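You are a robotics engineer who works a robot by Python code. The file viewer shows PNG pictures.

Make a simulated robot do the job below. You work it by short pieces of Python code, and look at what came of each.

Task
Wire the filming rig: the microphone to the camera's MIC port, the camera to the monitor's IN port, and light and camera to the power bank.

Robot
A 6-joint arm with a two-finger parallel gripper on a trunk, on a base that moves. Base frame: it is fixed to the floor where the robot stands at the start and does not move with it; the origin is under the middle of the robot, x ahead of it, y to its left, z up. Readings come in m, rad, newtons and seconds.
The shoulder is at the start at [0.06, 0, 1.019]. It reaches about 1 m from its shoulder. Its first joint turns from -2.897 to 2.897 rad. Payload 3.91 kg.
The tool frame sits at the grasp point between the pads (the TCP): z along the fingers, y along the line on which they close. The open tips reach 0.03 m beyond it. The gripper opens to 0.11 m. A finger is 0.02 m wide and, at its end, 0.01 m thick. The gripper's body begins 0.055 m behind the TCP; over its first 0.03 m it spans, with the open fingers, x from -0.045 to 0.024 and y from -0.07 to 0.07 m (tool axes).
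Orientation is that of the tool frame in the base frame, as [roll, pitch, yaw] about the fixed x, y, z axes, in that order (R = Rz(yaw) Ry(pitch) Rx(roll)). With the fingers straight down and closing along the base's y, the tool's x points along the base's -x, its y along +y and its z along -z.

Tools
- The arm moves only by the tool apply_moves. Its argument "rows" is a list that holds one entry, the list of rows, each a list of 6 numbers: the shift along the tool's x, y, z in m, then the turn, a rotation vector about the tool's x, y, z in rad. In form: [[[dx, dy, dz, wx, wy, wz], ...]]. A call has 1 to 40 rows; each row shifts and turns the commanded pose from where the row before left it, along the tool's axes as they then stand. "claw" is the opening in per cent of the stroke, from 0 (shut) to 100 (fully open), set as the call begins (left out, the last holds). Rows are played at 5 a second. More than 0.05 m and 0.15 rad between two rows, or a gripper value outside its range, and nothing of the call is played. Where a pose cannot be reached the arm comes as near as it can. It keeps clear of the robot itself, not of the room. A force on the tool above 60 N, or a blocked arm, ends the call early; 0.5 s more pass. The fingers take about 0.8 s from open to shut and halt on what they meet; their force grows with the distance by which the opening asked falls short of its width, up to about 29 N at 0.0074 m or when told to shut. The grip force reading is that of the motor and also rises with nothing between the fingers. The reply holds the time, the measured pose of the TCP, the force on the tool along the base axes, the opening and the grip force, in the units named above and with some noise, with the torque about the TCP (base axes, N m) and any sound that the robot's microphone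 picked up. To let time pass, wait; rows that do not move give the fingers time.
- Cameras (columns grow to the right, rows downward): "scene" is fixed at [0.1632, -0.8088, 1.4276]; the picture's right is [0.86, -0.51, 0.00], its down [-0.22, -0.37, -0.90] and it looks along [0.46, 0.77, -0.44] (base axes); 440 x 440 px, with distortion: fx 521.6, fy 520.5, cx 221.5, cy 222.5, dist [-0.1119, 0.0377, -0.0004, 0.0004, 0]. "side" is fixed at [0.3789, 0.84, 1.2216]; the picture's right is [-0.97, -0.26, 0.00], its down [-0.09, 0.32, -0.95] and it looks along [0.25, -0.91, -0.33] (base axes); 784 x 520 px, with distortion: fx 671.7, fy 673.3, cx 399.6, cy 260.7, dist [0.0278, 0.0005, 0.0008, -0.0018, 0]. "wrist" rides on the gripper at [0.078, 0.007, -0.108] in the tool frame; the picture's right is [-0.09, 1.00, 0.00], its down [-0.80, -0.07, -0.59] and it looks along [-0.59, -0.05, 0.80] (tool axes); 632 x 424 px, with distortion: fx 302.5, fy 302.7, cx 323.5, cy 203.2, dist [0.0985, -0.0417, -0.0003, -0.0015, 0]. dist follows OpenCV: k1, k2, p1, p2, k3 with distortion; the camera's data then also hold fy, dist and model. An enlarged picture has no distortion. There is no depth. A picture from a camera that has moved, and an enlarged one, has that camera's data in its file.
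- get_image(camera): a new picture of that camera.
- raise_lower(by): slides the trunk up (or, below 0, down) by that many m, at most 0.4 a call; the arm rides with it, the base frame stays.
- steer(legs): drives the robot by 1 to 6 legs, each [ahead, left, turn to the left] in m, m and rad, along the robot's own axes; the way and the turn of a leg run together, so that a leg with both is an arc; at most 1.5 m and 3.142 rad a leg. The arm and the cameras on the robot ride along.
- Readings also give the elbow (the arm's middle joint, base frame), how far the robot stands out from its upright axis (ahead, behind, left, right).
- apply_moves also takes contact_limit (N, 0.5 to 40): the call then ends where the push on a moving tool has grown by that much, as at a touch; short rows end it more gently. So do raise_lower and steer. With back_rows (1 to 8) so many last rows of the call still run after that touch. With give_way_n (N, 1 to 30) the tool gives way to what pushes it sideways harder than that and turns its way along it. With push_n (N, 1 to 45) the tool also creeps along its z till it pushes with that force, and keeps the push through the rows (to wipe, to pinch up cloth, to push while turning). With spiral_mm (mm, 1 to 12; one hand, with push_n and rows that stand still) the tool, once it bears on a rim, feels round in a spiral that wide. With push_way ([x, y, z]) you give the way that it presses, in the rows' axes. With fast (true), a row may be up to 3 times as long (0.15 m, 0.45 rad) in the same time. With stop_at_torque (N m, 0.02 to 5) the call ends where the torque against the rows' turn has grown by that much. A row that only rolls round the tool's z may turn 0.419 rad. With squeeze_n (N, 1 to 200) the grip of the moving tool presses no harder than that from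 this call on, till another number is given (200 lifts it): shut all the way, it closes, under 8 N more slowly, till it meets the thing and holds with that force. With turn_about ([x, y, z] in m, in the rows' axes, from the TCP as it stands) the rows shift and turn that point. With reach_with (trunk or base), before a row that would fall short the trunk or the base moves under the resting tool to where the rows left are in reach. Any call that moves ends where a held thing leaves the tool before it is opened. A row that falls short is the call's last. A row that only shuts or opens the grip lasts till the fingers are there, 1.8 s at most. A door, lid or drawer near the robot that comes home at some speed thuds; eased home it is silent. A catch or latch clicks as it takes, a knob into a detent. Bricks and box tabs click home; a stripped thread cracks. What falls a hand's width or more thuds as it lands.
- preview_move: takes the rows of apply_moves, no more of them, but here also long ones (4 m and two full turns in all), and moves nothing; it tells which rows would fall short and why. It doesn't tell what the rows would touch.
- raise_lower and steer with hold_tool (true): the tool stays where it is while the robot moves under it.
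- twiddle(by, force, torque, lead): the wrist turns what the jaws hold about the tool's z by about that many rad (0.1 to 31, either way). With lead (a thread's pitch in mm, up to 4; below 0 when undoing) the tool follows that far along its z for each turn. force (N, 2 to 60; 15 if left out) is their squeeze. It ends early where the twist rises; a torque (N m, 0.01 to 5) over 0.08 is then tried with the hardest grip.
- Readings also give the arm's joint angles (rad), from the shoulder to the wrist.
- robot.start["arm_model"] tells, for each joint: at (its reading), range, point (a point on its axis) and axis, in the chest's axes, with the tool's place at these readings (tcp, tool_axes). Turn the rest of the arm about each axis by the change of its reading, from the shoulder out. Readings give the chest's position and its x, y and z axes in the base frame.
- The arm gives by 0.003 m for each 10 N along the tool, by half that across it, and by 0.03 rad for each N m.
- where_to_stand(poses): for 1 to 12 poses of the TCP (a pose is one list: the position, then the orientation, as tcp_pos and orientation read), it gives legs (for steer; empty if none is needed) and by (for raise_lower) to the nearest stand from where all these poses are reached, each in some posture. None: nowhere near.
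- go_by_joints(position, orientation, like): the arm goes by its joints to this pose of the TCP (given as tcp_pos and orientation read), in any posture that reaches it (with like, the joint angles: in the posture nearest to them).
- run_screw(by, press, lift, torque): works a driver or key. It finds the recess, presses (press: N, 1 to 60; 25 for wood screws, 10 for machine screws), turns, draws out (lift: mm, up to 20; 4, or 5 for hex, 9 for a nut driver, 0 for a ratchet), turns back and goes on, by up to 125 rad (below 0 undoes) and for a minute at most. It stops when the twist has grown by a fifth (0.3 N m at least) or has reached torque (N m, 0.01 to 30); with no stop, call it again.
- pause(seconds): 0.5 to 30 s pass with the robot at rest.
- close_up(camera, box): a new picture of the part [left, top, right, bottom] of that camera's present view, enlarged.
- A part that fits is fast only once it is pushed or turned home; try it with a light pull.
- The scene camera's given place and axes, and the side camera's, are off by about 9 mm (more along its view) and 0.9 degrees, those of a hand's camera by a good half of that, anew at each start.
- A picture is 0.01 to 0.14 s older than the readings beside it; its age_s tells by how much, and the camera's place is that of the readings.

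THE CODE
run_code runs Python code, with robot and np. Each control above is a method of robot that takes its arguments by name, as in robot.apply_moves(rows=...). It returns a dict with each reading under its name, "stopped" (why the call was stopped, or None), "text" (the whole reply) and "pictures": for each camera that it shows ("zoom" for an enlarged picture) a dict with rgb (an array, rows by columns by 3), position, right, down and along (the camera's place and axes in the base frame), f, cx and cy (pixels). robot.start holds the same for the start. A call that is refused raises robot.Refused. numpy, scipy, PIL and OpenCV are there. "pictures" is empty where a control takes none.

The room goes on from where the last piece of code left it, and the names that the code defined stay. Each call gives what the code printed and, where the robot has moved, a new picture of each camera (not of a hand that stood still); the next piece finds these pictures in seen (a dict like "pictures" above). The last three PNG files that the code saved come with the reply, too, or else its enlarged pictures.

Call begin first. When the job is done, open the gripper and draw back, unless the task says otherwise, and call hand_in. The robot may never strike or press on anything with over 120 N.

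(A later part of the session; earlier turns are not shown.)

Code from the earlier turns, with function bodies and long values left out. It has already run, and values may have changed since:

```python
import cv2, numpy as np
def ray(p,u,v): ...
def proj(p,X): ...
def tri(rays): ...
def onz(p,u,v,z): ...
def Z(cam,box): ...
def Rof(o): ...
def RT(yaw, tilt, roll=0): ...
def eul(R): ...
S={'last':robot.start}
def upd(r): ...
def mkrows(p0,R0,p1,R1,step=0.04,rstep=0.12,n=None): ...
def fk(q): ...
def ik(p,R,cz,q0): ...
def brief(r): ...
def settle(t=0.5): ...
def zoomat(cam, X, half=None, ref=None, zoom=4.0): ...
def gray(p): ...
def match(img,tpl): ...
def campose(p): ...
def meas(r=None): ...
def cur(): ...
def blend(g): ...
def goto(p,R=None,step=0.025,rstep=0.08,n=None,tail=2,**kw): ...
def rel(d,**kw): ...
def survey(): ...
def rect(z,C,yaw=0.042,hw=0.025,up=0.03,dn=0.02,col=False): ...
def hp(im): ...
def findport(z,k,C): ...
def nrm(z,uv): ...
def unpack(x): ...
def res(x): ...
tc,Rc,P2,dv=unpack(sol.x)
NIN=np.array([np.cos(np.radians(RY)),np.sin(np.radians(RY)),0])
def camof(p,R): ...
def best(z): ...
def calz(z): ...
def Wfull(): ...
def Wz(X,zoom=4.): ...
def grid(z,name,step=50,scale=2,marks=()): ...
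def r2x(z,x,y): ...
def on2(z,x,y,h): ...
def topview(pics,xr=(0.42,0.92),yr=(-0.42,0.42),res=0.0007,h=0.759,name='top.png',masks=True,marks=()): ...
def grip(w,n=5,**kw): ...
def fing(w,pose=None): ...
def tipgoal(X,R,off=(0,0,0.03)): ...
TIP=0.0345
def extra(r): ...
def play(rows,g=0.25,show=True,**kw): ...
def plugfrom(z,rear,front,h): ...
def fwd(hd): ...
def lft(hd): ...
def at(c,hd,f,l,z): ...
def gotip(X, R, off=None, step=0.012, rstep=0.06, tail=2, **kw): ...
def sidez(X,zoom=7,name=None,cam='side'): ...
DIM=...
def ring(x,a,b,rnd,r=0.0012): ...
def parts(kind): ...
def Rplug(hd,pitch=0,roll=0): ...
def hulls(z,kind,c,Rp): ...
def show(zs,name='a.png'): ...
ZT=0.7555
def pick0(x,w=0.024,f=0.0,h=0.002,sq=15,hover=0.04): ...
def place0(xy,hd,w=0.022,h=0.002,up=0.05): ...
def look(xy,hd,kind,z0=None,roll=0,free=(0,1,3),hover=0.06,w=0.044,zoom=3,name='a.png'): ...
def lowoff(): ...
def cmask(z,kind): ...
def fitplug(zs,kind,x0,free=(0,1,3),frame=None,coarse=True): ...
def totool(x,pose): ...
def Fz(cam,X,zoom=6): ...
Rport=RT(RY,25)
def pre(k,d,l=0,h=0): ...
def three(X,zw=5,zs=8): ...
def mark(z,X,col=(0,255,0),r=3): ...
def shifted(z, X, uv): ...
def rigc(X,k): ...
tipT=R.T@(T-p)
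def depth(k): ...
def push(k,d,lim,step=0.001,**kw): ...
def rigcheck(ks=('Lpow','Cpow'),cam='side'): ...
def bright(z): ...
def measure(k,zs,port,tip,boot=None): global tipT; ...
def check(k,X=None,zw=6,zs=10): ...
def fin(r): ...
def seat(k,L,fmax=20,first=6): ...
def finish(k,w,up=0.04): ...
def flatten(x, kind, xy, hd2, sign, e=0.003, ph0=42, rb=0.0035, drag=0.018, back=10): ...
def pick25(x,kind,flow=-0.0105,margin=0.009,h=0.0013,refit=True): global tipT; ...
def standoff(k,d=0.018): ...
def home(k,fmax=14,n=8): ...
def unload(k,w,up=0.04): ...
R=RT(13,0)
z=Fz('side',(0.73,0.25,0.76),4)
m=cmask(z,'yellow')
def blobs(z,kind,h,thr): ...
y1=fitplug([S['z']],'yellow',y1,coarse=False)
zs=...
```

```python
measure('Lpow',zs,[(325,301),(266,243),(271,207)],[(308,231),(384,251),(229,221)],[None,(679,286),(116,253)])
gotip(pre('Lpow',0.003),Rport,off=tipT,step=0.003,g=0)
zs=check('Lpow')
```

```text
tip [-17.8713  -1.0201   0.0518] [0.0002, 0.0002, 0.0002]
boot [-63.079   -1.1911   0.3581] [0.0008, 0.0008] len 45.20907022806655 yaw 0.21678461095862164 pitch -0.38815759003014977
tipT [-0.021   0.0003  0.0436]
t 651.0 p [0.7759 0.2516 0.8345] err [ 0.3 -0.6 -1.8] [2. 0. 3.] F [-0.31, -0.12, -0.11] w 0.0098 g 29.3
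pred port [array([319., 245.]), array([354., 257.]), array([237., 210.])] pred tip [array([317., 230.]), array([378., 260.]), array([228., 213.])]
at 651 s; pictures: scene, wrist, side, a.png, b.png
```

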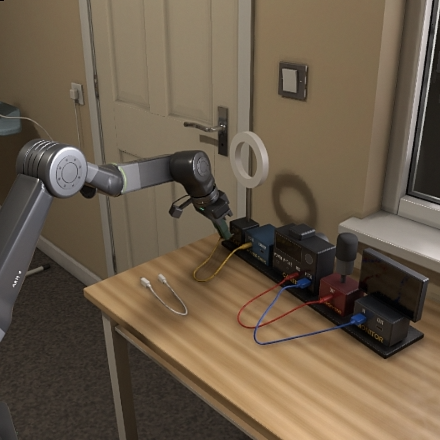

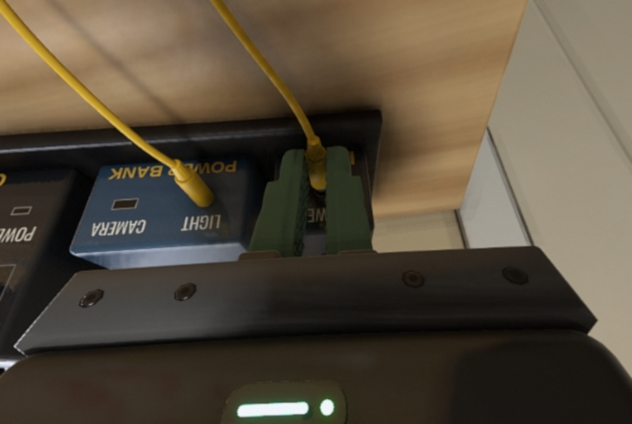

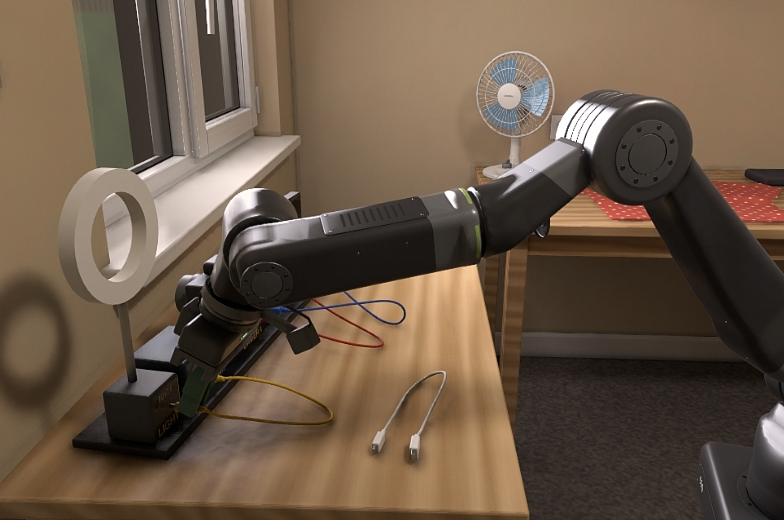

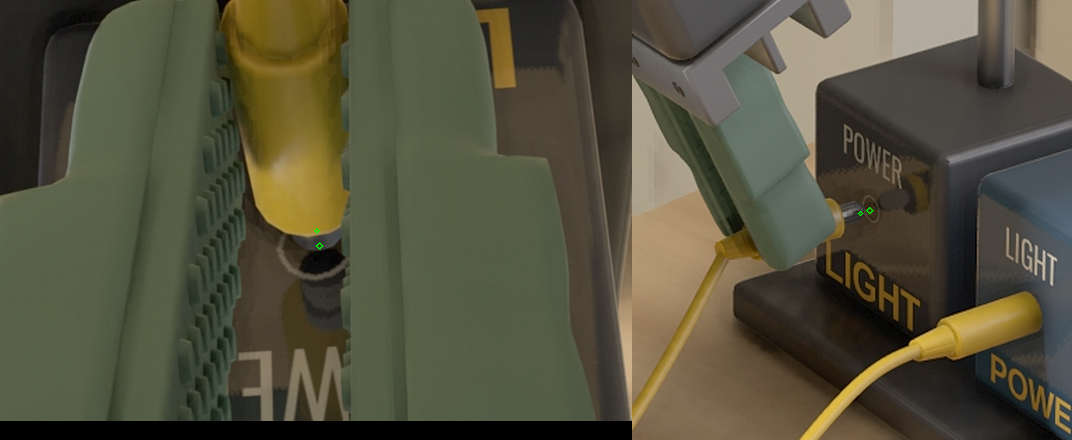

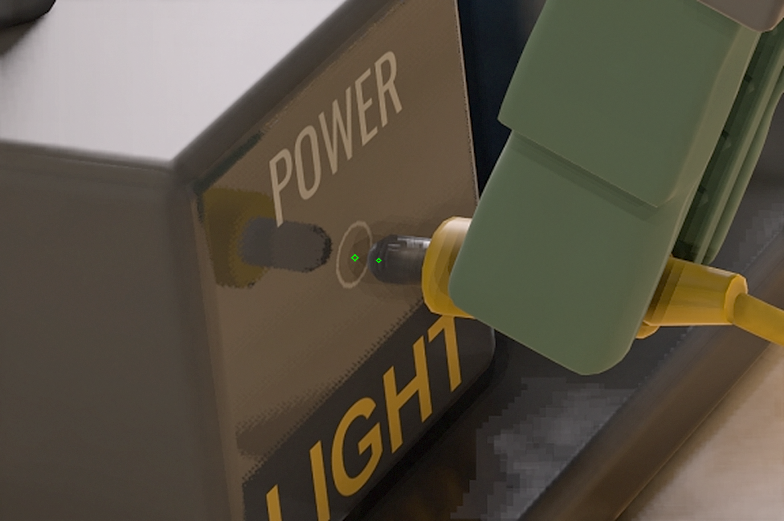

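```python
def quiet(f,*a,**k):
    import io,contextlib
    b=io.StringIO()
    with contextlib.redirect_stdout(b): r=f(*a,**k)
    L=b.getvalue().split('\n');o=[]
    for l,m in zip(L,L[1:]+['']):
        if l.startswith('t '): o.append((m.split('torque')[0].strip() if 'tip' in m else '')+' '+l[l.index(' F '):])
    print('\n'.join(o));return r
rel((0,-0.0005,-0.0004),g=0,show=False)
ok=quiet(seat,'Lpow',9,fmax=18);print(ok)
if ok: quiet(home,'Lpow',fmax=12);quiet(unload,'Lpow',0.018)
z=Fz('side',P2['Lpow']-NIN*0.02+[0,-0.03,0],6);show([bright(z)],'b.png');rigcheck(('Mout',))
```

```text
tip [-0.  -0.5 -0.4]  F [-0.41, -0.63, 0.19] w 0.0098 g 29.3
tip [ 3.  -0.5 -0.4]  F [-3.23, -1.39, 0.19] w 0.0098 g 29.2
tip [ 4.5 -0.5 -0.4]  F [-4.3, -0.76, -1.25] w 0.0098 g 29.4
tip [ 6.  -0.5 -0.4]  F [-6.27, -0.47, -0.91] w 0.0098 g 28.8
tip [ 7.5 -0.5 -0.4]  F [-8.87, -1.85, 0.83] w 0.0098 g 29.6
tip [ 9.  -0.5 -0.4]  F [-7.33, -2.19, -0.03] w 0.0098 g 29.8
tip [10.5 -0.5 -0.4]  F [-8.06, -1.97, -0.1] w 0.0098 g 29.3 heard: snap
True
tip [11.5 -0.5 -0.4]  F [-9.44, -2.51, 0.63] w 0.0098 g 28.9
tip [12.5 -0.5 -0.4]  F [-11.88, -2.36, -0.96] w 0.0098 g 28.4
tip [13.5 -0.5 -0.4]  F [-12.04, -1.32, -1.13] w 0.0098 g 28.8
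tip [12.5 -0.5 -0.4]  F [-11.6, -4.51, -0.4] w 0.0098 g 28.6
tip [11.5 -0.5 -0.4]  F [-8.4, -2.09, 0.44] w 0.0098 g 29.2
tip [10.5 -0.5 -0.4]  F [-8.56, -0.9, 0.04] w 0.0098 g 29.6
tip [ 9.5 -0.5 -0.4]  F [-4.52, -0.08, 0.13] w 0.0098 g 28.5
tip [ 8.5 -0.5 -0.4]  F [0.81, 2.22, 0.24] w 0.0098 g 28.8
  F [0.05, 0.9, 0.17] w 0.0179 g 0.0
  F [0.09, -0.06, -0.29] w 0.0179 g 0.1
rig [('Mout', [-9.4, -34.9], 0.07)]
at 674 s; pictures: scene, wrist, side, b.png
```

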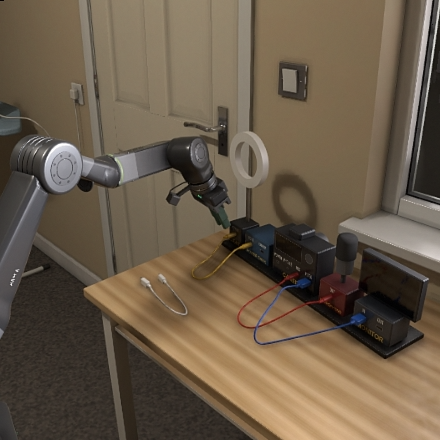

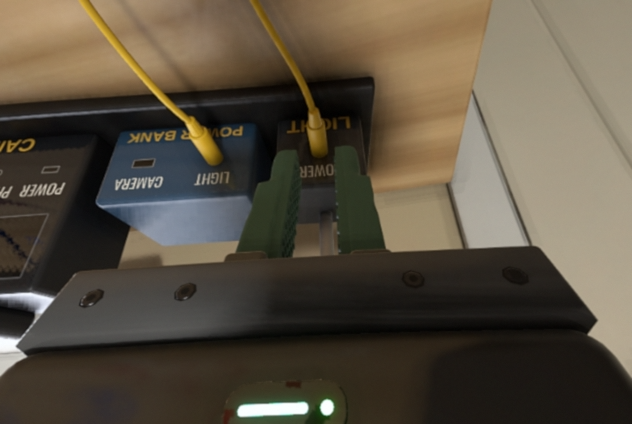

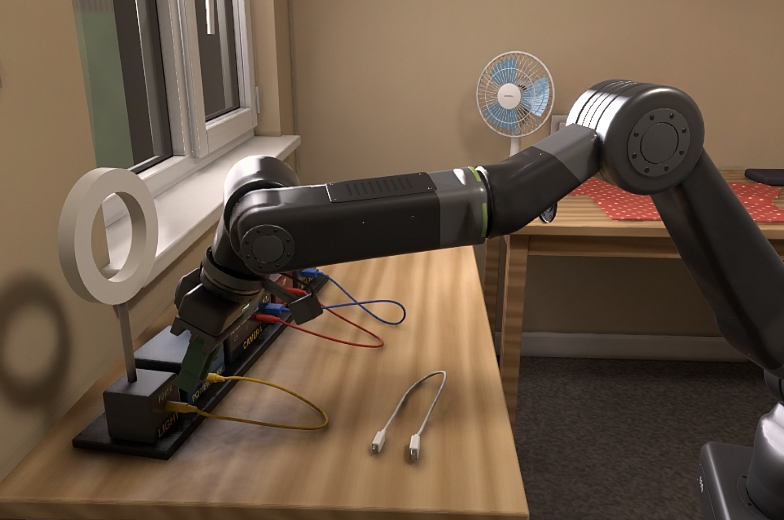

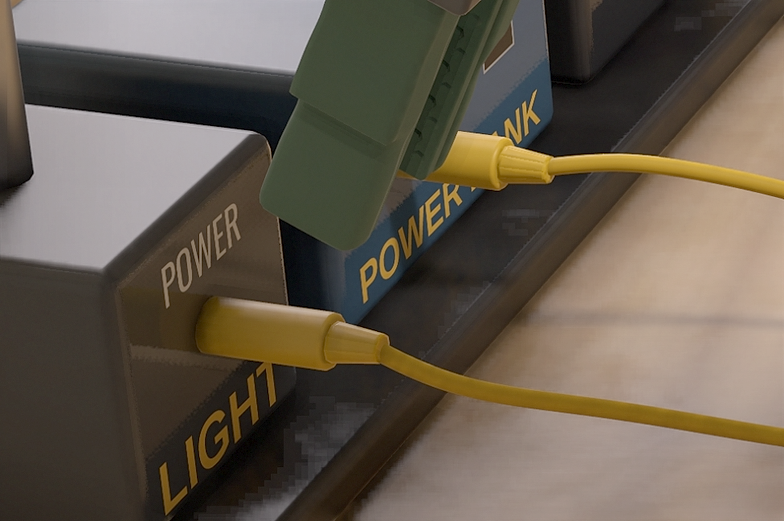

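```python
gotip((0.70,0.23,0.87),RT(10,10),step=0.025,show=False)
wC=look((0.578,0.203),85,'wC',roll=90,name=None);za=S['z']
wA=fitplug([za],'wA',(0.535,0.21,0.764,100,0,90))
hd=wC[3];f=-0.013-0.0112
R=RT(hd,0,-18)
print(ik(at(wC,hd,f,0,ZT+0.006)-R@[0,0,TIP],R,0.8185,S['last']['joint angles']))
ax=at(wC,hd,f,0,ZT+0.00675)
gotip(ax-R[:,2]*0.03,R,claw=0.012/0.11*100)
gotip(ax-R[:,2]*0.005,R,step=0.006)
p,_=cur();r=goto(p+R[:,2]*0.008,step=0.0006,contact_limit=2.5,tail=0)
zb=Wz(at(wC,hd,-0.012,0,0.762),4);show([za,bright(zb)])
p,R=cur();print('tip centre',p+R@[0,0,TIP],'e',(p+R@[0,0,TIP]-ax)@R[:,2])
sd=Fz('side',at(wC,hd,-0.012,0,0.77),8);show([sd],'b.png')
```

```text
wC [ 0.5788  0.2033  0.7622 91.2669  0.     90.    ] score 1.0
wA [ 0.5348  0.2043  0.764  98.558   0.     90.    ] score 1.03
(array([-0.5096,  0.5625,  0.    ,  1.5597, -0.2123,  0.7506, -0.9472]), np.float64(2.0474986570043533e-12), np.float64(0.10515876352712146))
t 680.3 p [0.5601 0.1782 0.8237] err [ 2.7 -1.8  0.6] [-2.  3. -4.] F [0.1, -0.08, -0.25] w 0.0117 g 0.0
t 681.9 p [0.5673 0.1786 0.7999] err [ 0.6 -0.8  0.4] [-2.  5. -4.] F [0.45, 0.08, -0.05] w 0.0117 g 0.1
t 685.2 p [0.5703 0.1783 0.792 ] err [ 0.6 -0.4 -0.3] [-2.  3. -3.] F [-0.2, 0.0, -0.4] w 0.0117 g 0.0 stopped in row 14: the force on the tool changed by as much as was asked; the commanded pose now lies on the row's line, as far along as the tool got
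tip centre [0.5808 0.1784 0.7591] e 0.003417189038802971
at 685 s; pictures: scene, wrist, side, a.png, b.png
```

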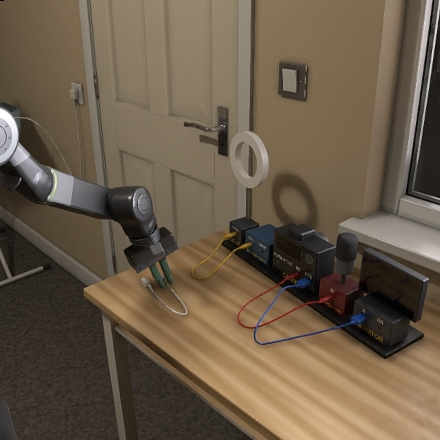

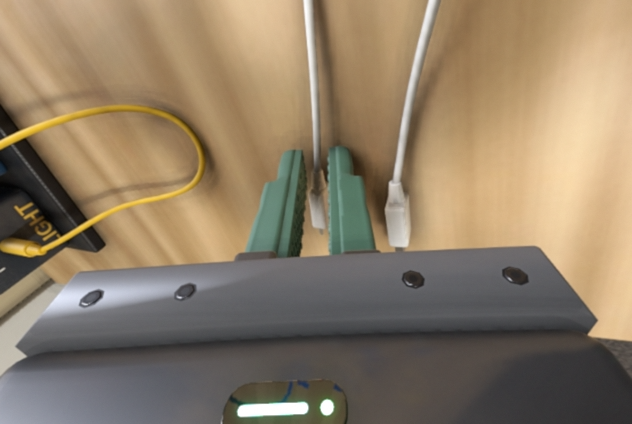

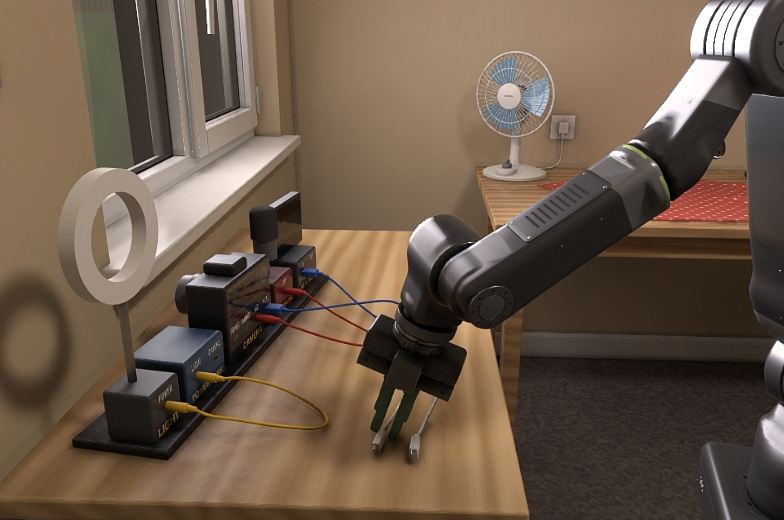

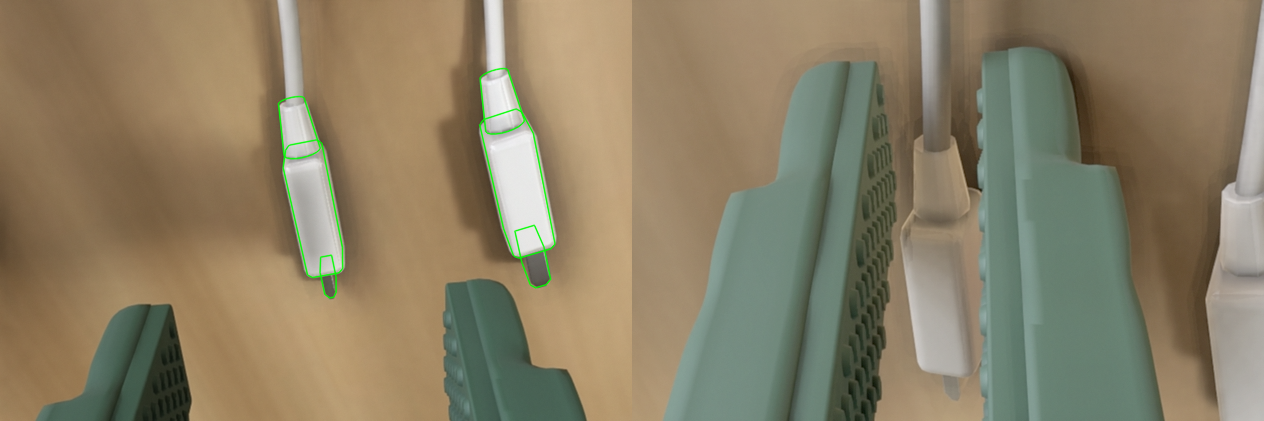

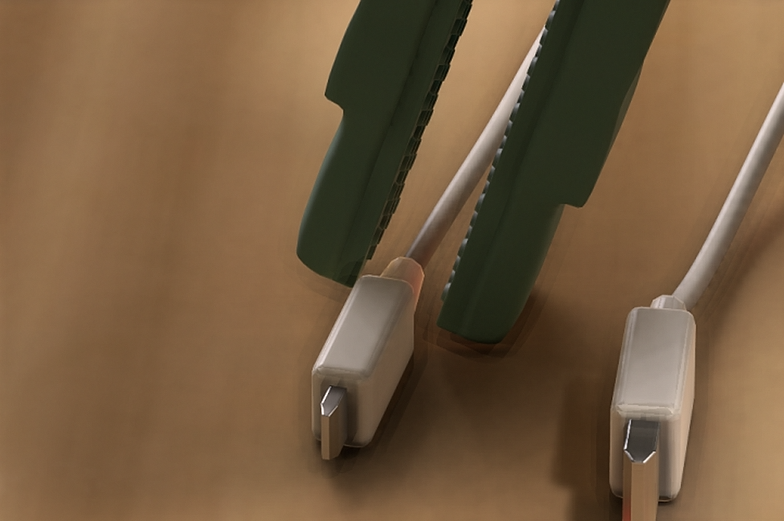

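```python
def rollflat(kind,xy,hd2,sign,ph0=35,rb=0.003,drag=0.014,back=8):
    c=np.array([xy[0],xy[1],0])
    gotip(at(c,hd2,0,0,ZT+0.022),RT(hd2,0,sign*ph0),show=False)
    gotip(at(c,hd2,0,0,ZT+0.012),RT(hd2,0,sign*ph0),step=0.004,show=False)
    grip(0,n=3,squeeze_n=3)
    for i,ph in enumerate([ph0,ph0*0.7,ph0*0.35,0]):
        gotip(at(c,hd2,0,-sign*drag*(i+1)/4,ZT+(0.008+rb)*np.sin(np.radians(ph))+0.0008),RT(hd2,0,sign*ph),step=0.0015,rstep=0.03)
    if back: gotip(at(c,hd2,0,-sign*drag,ZT+(0.015)*np.sin(np.radians(back))+0.0008),RT(hd2,0,sign*back),step=0.002,rstep=0.04)
    S['flat']=Fz('side',at(c,hd2,0.02,-sign*drag,ZT+0.01),8)
    grip(0.014,n=5);settle(1)
    rel((0,0,0.05),step=0.01,show=False)
    return at(c,hd2,0.026,-sign*drag,ZT+DIM[kind]['t']/2)
r=grip(0,n=6,squeeze_n=12)
if 0.003<r['width']<0.0078:
    rel((0,0,0.018),step=0.005,show=False)
    c=rollflat('wC',(0.595,0.138),68,+1)
    wC=look(c,68,'wC',roll=0,name=None);zs_=Fz('side',wC[:3],8)
    show([S['z']],'a.png');show([S['flat'],zs_],'b.png')
```

```text
t 687.0 p [0.5703 0.1783 0.7922] err [-0.5 -0.2  1.5] [  2. -12.   1.] F [0.1, 0.11, 1.59] w 0.006 g 13.1
t 694.7 p [0.6132 0.1308 0.7958] err [-0.2  0.6  0.1] [ 3. -2.  4.] F [0.31, 0.11, -0.1] w 0.006 g 13.5
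t 696.2 p [0.6165 0.1296 0.7911] err [-0.4  1.4  0.7] [8. 3. 4.] F [-2.98, 1.5, 4.87] w 0.0059 g 12.4
t 698.1 p [0.6148 0.1303 0.7926] err [0.3 1.3 1.2] [-5.  2.  1.] F [-0.97, -0.93, 2.35] w 0.0063 g 13.3
t 700.2 p [0.6113 0.1315 0.7925] err [-1.   0.7  0.6] [ 1. -4. -0.] F [-0.76, -0.41, 3.78] w 0.0063 g 12.9
t 702.3 p [0.6077 0.1329 0.7911] err [-1.2  0.4  1.3] [-0. -4.  2.] F [-1.24, 0.86, 5.34] w 0.0061 g 13.0
t 703.6 p [0.6129 0.1313 0.7924] err [ 1.9  1.4 -0.7] [-2. -3. -3.] F [-0.72, -0.25, 1.66] w 0.006 g 13.0
t 705.2 p [0.613  0.1314 0.7924] err [ 1.4  1.  -0.2] [-0. -1. -2.] F [-1.46, 1.13, 3.15] w 0.014 g 0.0
wC [ 0.6195  0.1592  0.7595 64.1907  0.      0.    ] score 0.46
at 709 s; pictures: scene, wrist, side, a.png, b.png
```

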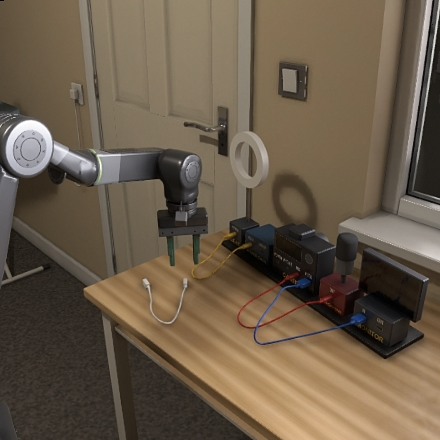

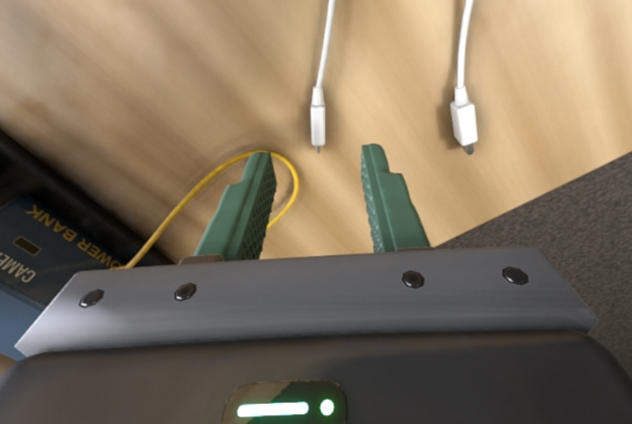

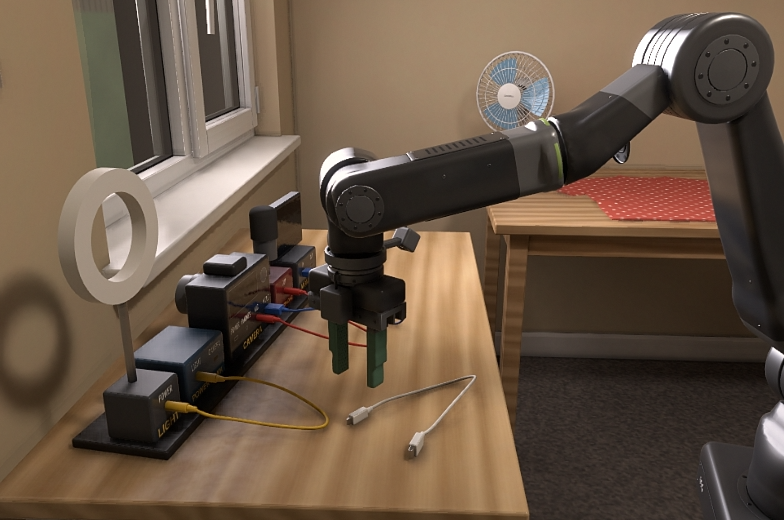

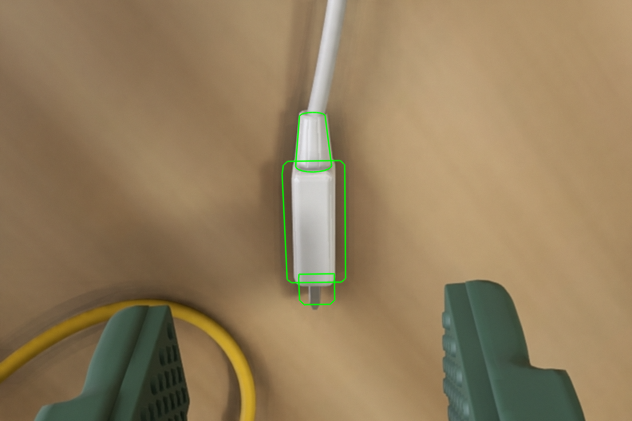

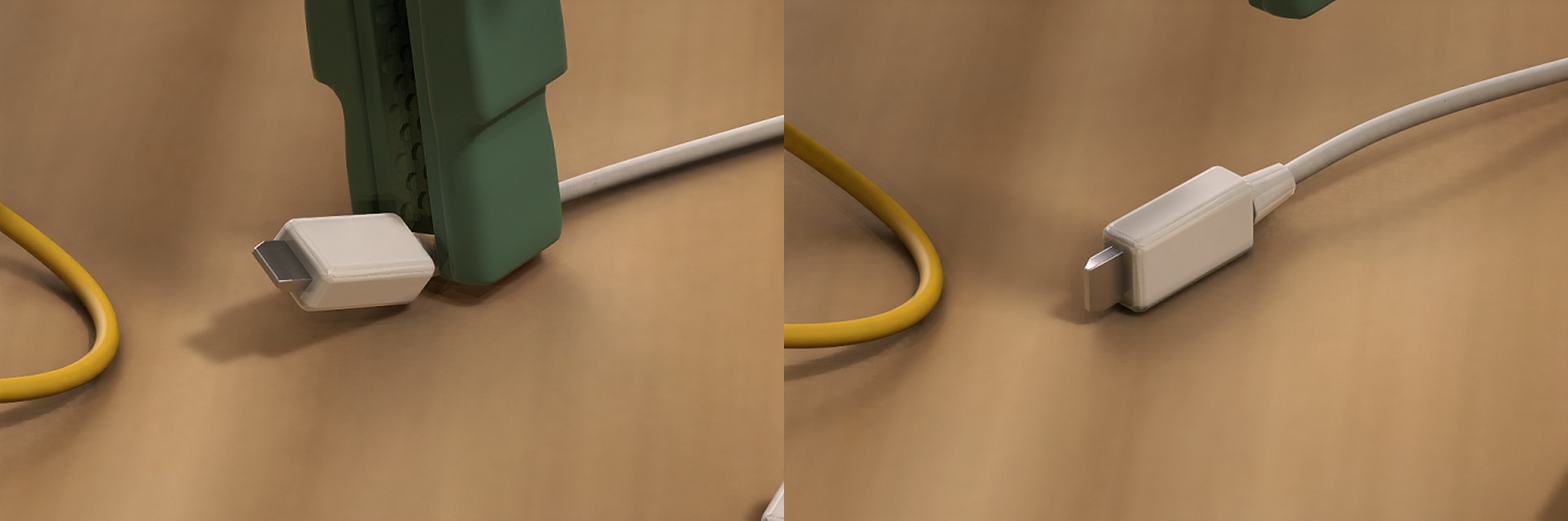

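```python
wC=fitplug([S['z']],'wC',np.r_[wC[:2],ZT+0.00675,wC[3],0,90]);hd=wC[3]
def topgrip(x,kind,g=0.004):
    D=DIM[kind];hd=x[3];R=RT(hd,0)
    gotip(at(x,hd,0,0,ZT+0.03),R,claw=(D['t']+0.01)/0.11*100,show=False)
    gotip(at(x,hd,0,0,ZT+0.003),R,step=0.006,show=False)
    r=rel((0,0,-0.006),step=0.0006,contact_limit=2.5,tail=0,show=False)
    print('table at',cur()[0][2]-TIP,r['stopped'] is not None)
    rel((0,0,D['w']-g-0.0003),step=0.003,g=0,show=False)
    return grip(0,n=6,squeeze_n=12)
r=topgrip(wC,'wC')
sd=Fz('side',np.r_[wC[:2],0.768],10)
rel((0,0,0.015),step=0.005,show=False)
C0=np.array([0.655,0.088,0]);H0=15
gotip(at(C0,H0,0,0,ZT+0.028),RT(H0,0),show=False)
gotip(at(C0,H0,0,0,ZT+0.014),RT(H0,0,-45),step=0.004)
r=rel((0,0,-0.008),step=0.0005,contact_limit=2.0,tail=0)
p,R=cur();print('tip centre height',(p+R@[0,0,TIP])[2]-ZT)
z=Wz(p+R@[0,0,TIP],5);s2=Fz('scene',p+R@[0,0,TIP],10)
show([bright(z),s2],'a.png');show([sd],'b.png')
```

```text
wC [ 0.6187  0.1575  0.7622 63.8502  0.     90.    ] score 0.98
table at 0.7562 True
t 718.2 p [0.619  0.1593 0.7999] err [0.9 0.4 0.2] [ 7. -1.  1.] F [-0.34, 0.51, 1.57] w 0.0079 g 20.8
t 727.2 p [0.6484 0.1115 0.7943] err [-1.1 -0.3  1.6] [ 4. -1. -0.] F [0.04, -0.25, -0.05] w 0.0079 g 20.5
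t 729.2 p [0.6477 0.1098 0.7915] err [-0.7 -1.7  5.2] [ 3. -1. -0.] F [0.4, -0.5, 0.4] w 0.0079 g 20.1 stopped in row 7: the force on the tool changed by as much as was asked; the commanded pose now lies on the row's line, as far along as the tool got
tip centre height 0.011512205781176954
at 729 s; pictures: scene, wrist, side, a.png, b.png
```

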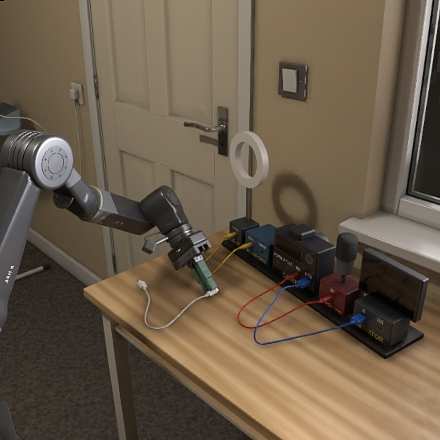

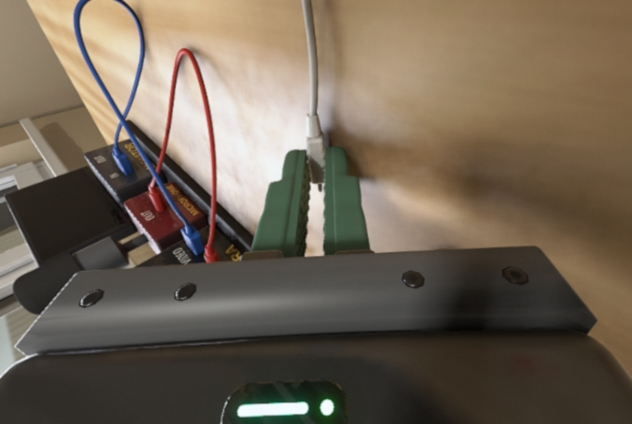

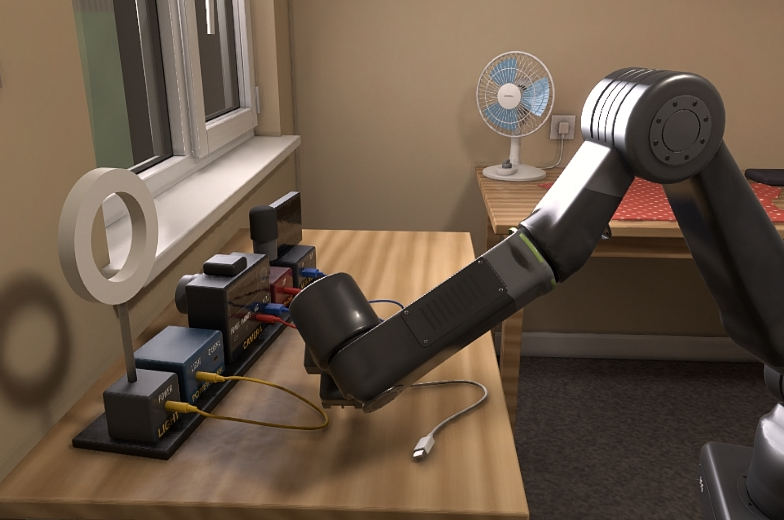

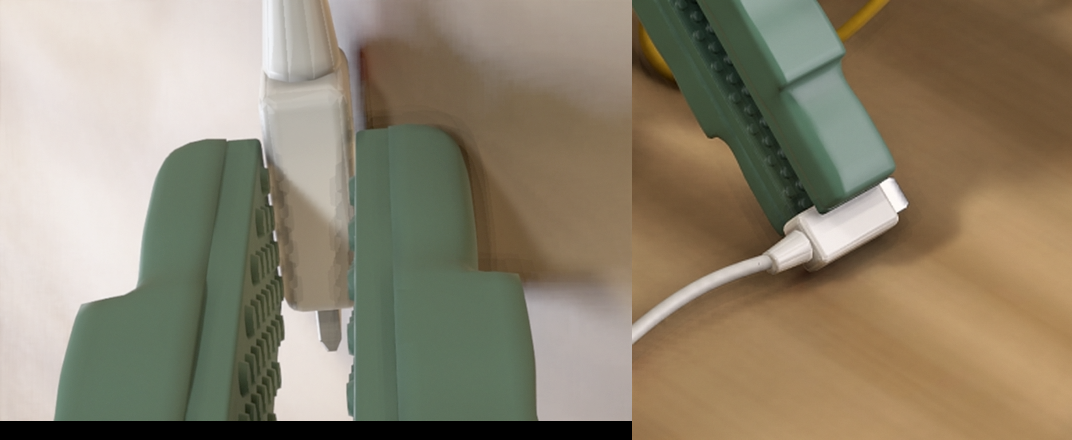

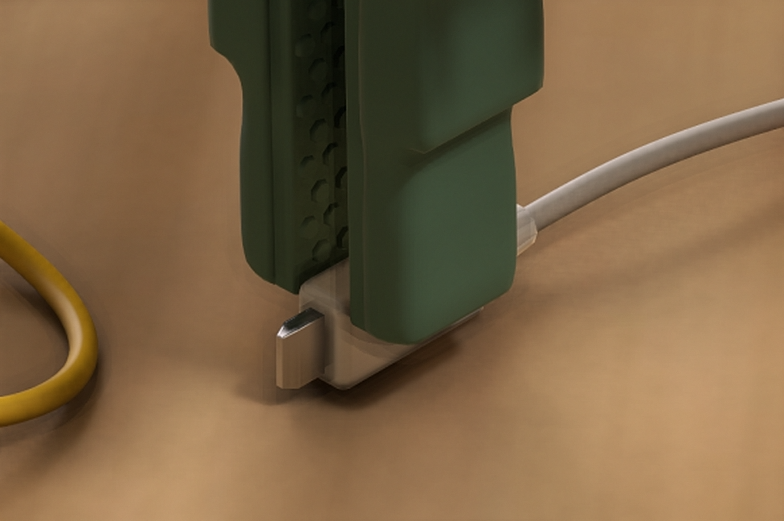

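```python
print(cur())
```

```text
(array([0.6477, 0.1098, 0.7915]), array([[-0.966 , -0.1822,  0.1835],
       [-0.2586,  0.686 , -0.6801],
       [-0.002 , -0.7044, -0.7098]]))
at 729 s; pictures: none, as the robot has not moved
```

```python
c=np.array([0.655,0.085,ZT+0.008])
zs=[Wz(c,4),Fz('scene',c,6),Fz('side',c,8)]
show([bright(zs[0]),bright(zs[1])],'a.png');show([bright(zs[2])],'b.png')
show([Wfull()],'c.png')
```

```text
at 729 s; pictures: a.png, b.png, c.png
```

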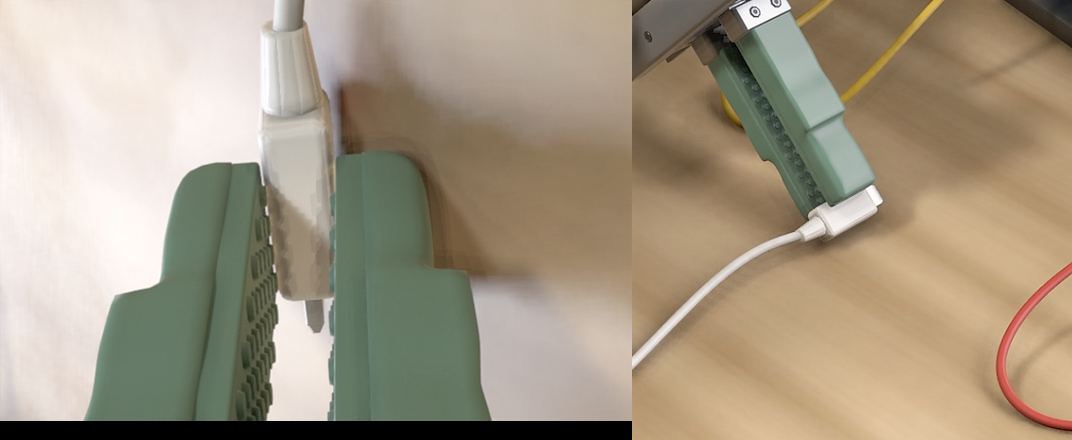

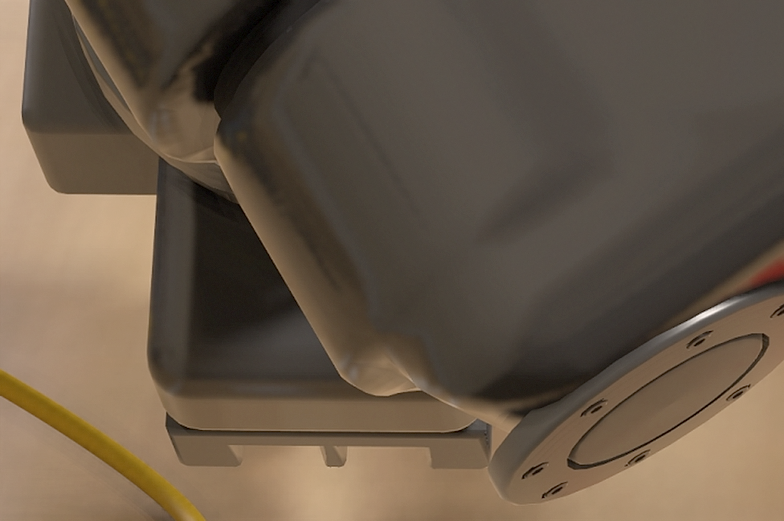

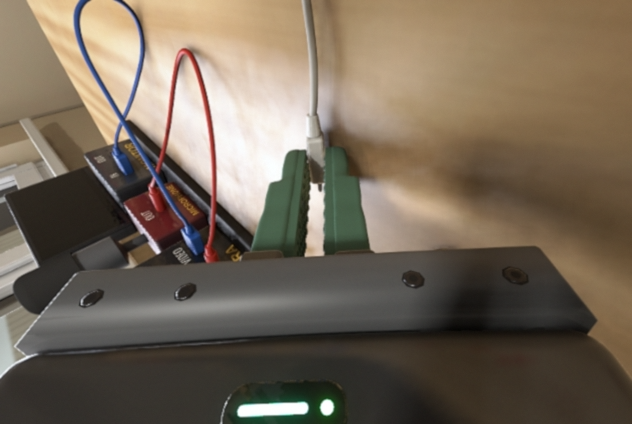

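```python
p,R=cur()
Koff=np.array([0,0.004,TIP+0.009]);K=p+R@Koff;print('K',K,K[2]-ZT)
gotip(K,RT(15,0,-39),off=Koff,rstep=0.03,g=0)
r=grip(0.0112,n=5)
Aoff=np.array([0,-0.0056,TIP])
p,R=cur();A=p+R@Aoff;print('A',A,A[2]-ZT)
zs=[Wz(c,4),Fz('scene',c,6)]
show([bright(zs[0]),bright(zs[1])],'a.png')
```

```text
K [0.655  0.083  0.7578] 0.002306448122383231
t 730.5 p [0.6487 0.1064 0.7941] err [1.9 0.8 1.9] [-2.  1.  1.] F [-0.19, 0.64, -0.18] w 0.0079 g 20.1
t 731.6 p [0.6489 0.1065 0.7943] err [2.2 0.6 2.1] [-2.  1.  1.] F [-0.2, -0.34, 0.3] w 0.011 g 0.1
A [0.6556 0.0813 0.7711] 0.015554271586190715
at 732 s; pictures: scene, wrist, side, a.png
```

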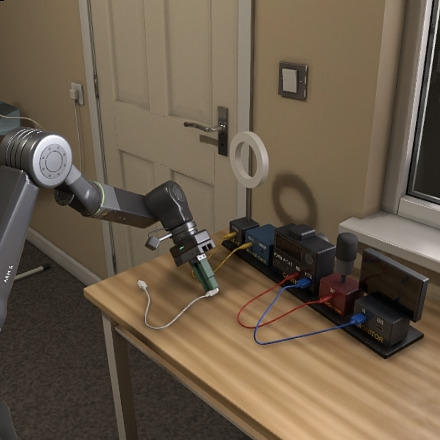

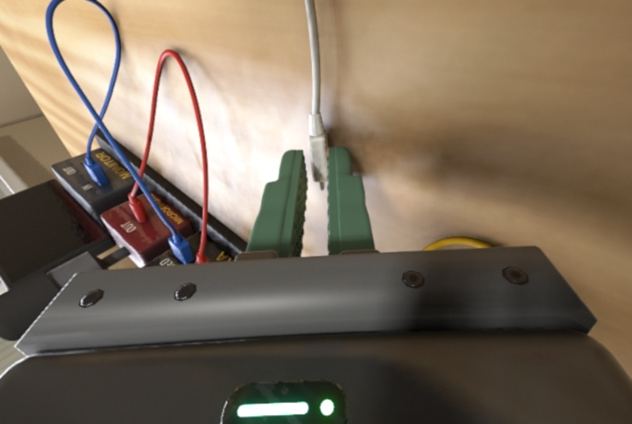

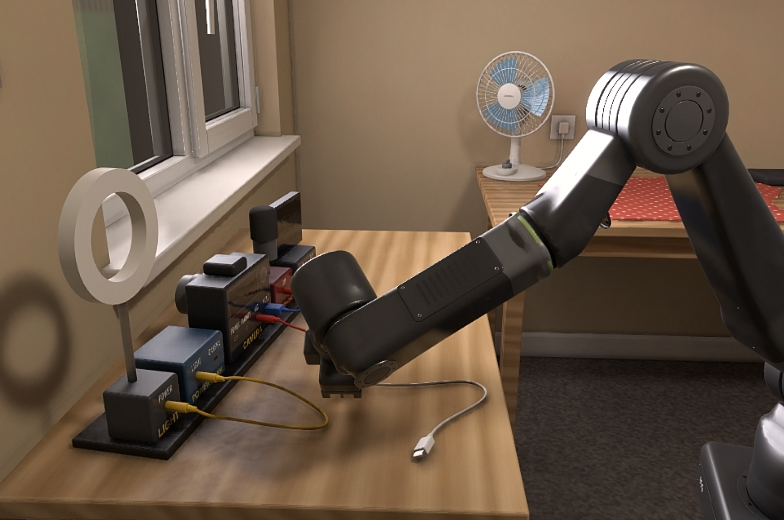

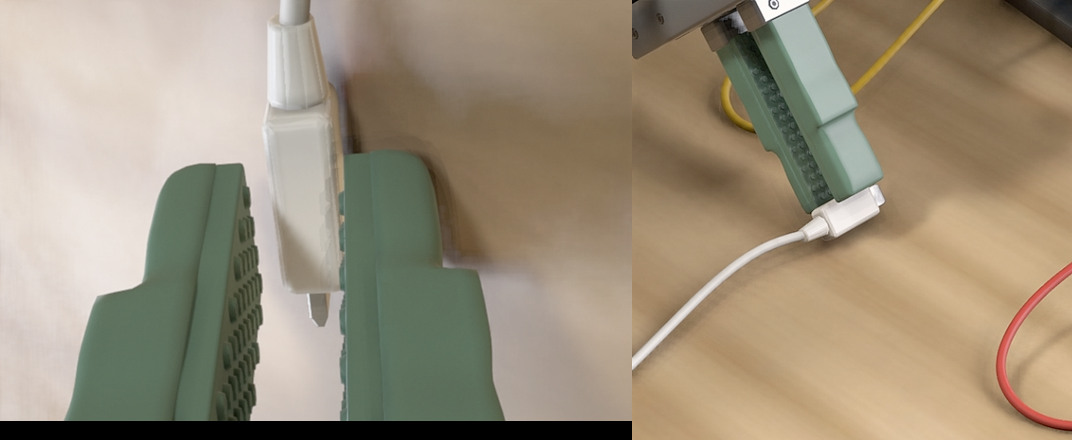

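```python
settle(0.6);blend(1.)
p,R=cur();A=p+R@Aoff;print('A',A,A[2]-ZT)
A0=A.copy()
zz=[]
for dl,h,ro in [(0.003,0.0135,-30),(0.006,0.0115,-20)]:
    gotip(at(A0,15,0,dl,ZT+h),RT(15,0,ro),off=Aoff,step=0.001,rstep=0.03,g=0.1)
    zz.append([Wz(c,4),Fz('scene',c,6)])
show([bright(z) for z in zz[0]],'a.png');show([bright(z) for z in zz[1]],'b.png')
```

```text
A [0.6576 0.0818 0.773 ] 0.0174626396986024
t 734.0 p [0.651  0.106  0.7959] err [-1.2 -0.3 -1.8] [-1. -5.  2.] F [0.03, 0.28, 0.32] w 0.011 g 0.1
t 735.7 p [0.6516 0.104  0.7973] err [-1.  -0.7 -1.7] [ 1.  0. -1.] F [0.29, 0.0, 0.37] w 0.011 g 0.0
at 736 s; pictures: scene, wrist, side, a.png, b.png
```

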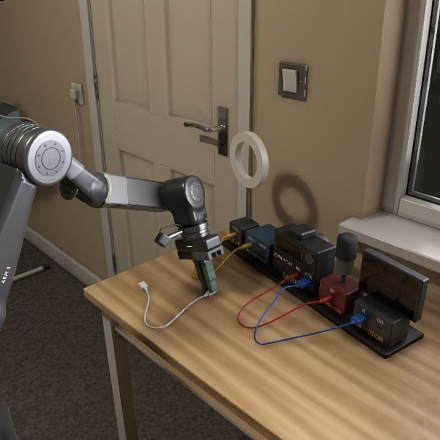

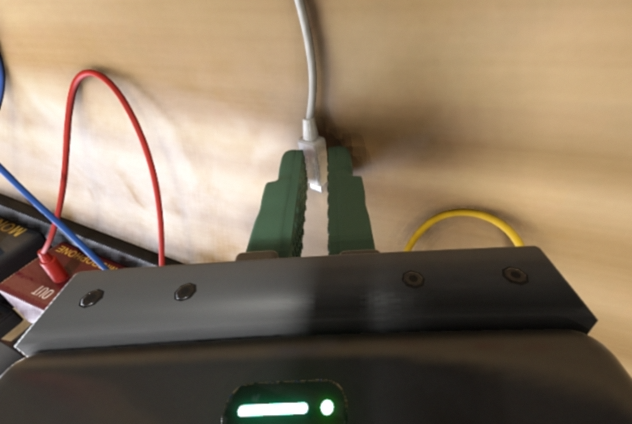

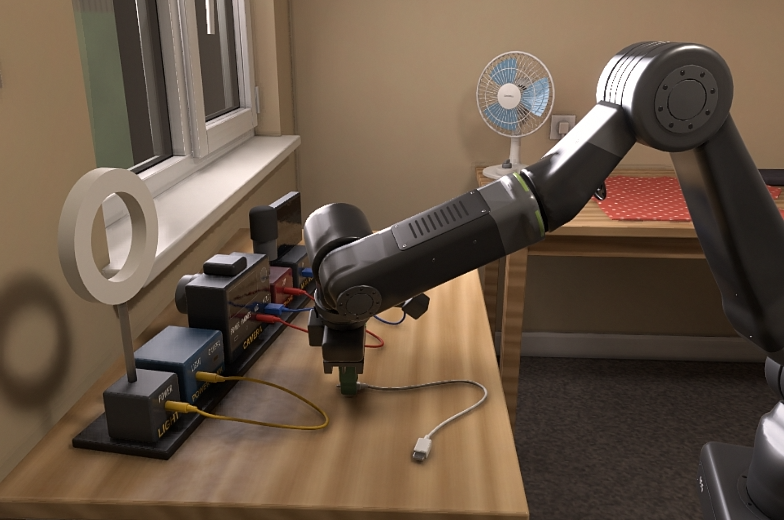

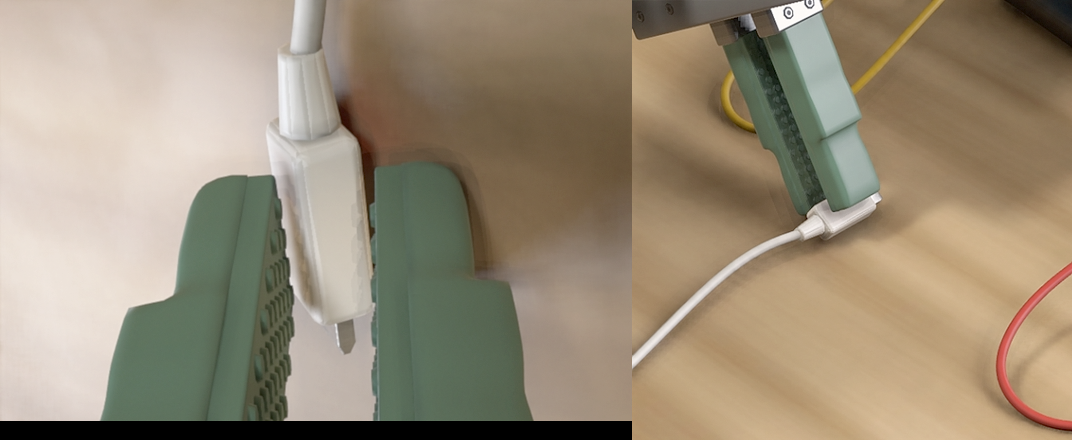

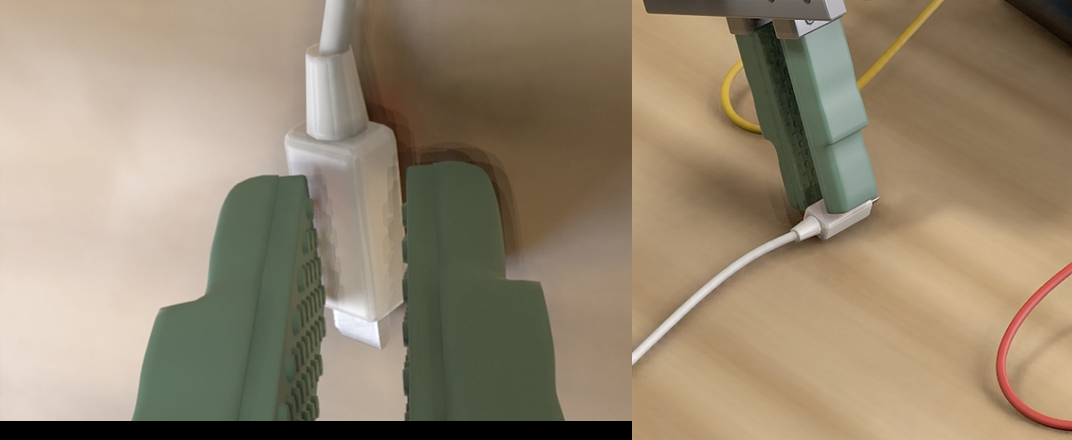

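```python
gotip(at(A0,15,0,0.009,ZT+0.0108),RT(15,0,-5),off=Aoff,step=0.001,rstep=0.03,g=0.3)
z1=[Wz(c,4),Fz('scene',c,6)]
grip(0.018,n=4)
rel((0,0,0.03),step=0.006)
show([bright(z) for z in z1],'b.png')
x=look((0.654,0.089),15,'wC',roll=0,name=None)
show([S['z'],bright(Fz('scene',c,6))],'a.png')
```

```text
t 738.0 p [0.6529 0.0987 0.7999] err [-0.5 -0.4 -1. ] [2. 2. 2.] F [-0.13, 0.0, 0.45] w 0.011 g 0.0
t 739.4 p [0.6529 0.0986 0.7998] err [-0.8 -0.2 -0.5] [ 1. -0.  1.] F [0.07, -0.05, 0.14] w 0.0182 g 0.0
t 741.1 p [0.6526 0.0986 0.8304] err [-0.9 -0.   2.4] [ 1. -0.  1.] F [0.07, -0.21, 0.19] w 0.0182 g 0.0
wC [ 0.6548  0.089   0.7595 16.1507  0.      0.    ] score 0.96
at 742 s; pictures: scene, wrist, side, b.png, a.png
```

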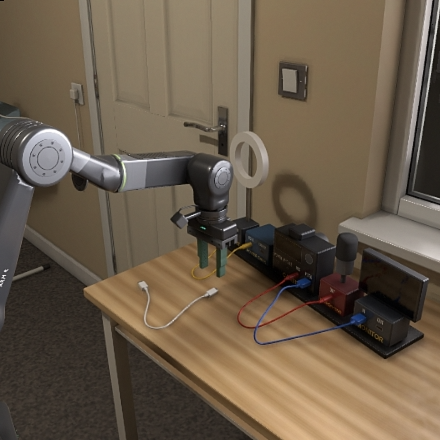

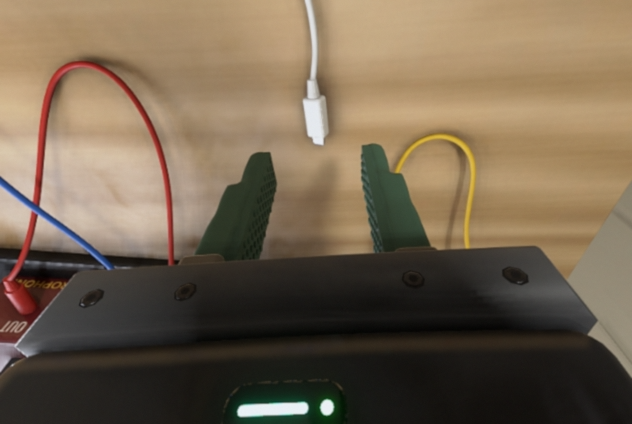

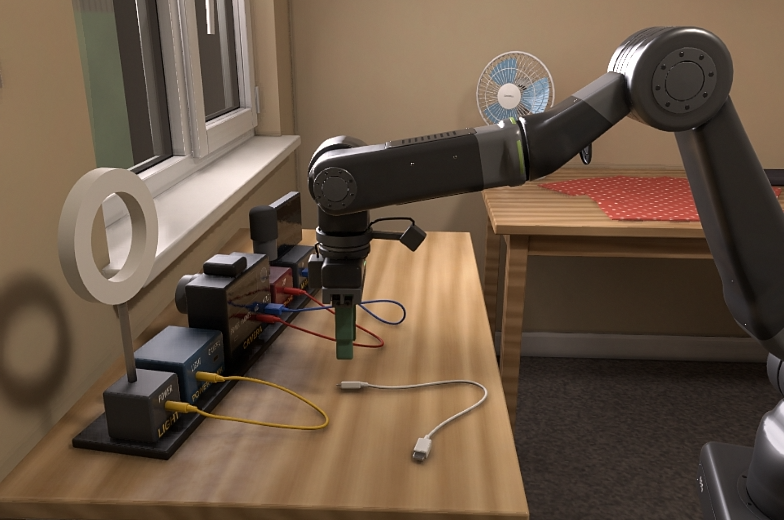

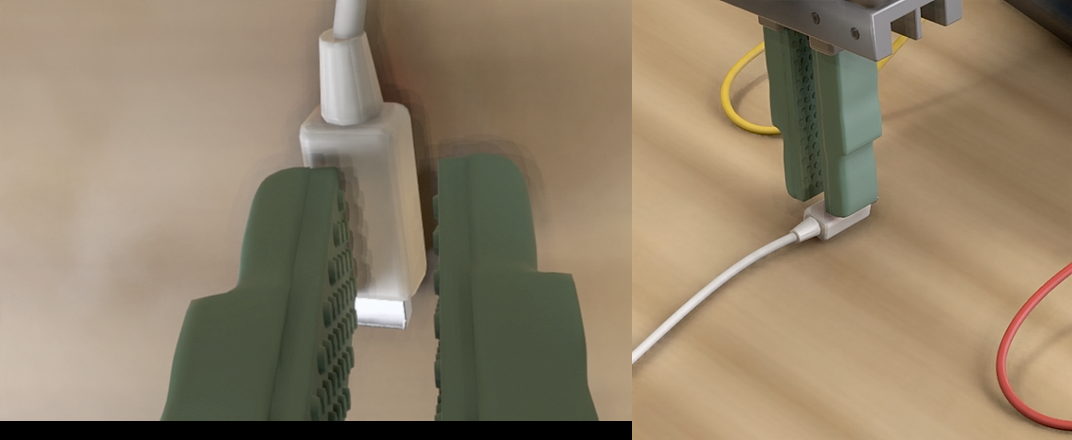

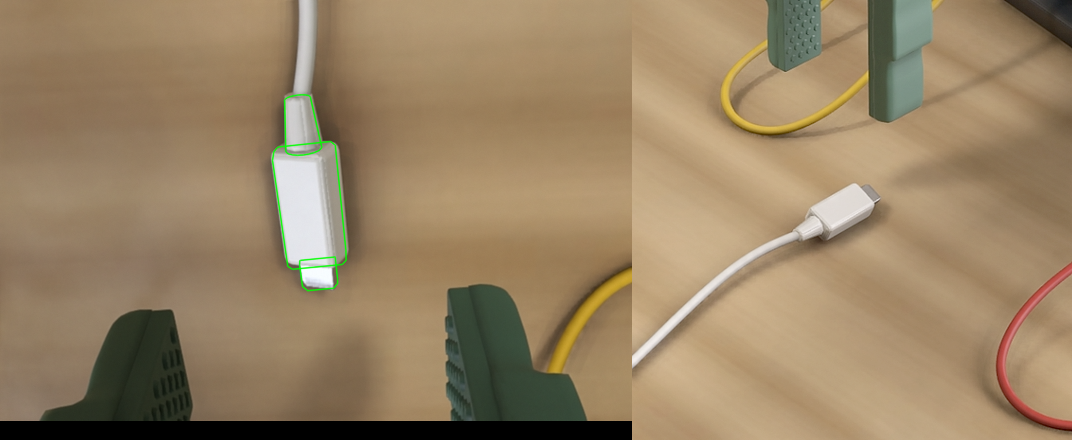

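```python
c=np.array([0.6548,0.089,ZT+0.006])
zs=[Wz(c,6),Fz('side',c,12),Fz('scene',c,9)]
show([zs[0],zs[2]],'b.png');show([zs[1]],'c.png')
x=fitplug(zs,'wC',(0.6548,0.089,ZT+0.0065,16,0,25),free=(0,1,2,3,4,5))
show([zs[0],zs[2]],'a.png');show([zs[1]],'c.png')
```

```text
wC [ 0.6527  0.089   0.7675 16.2651  3.6716 29.344 ] score 0.35
at 742 s; pictures: b.png, a.png, c.png
```

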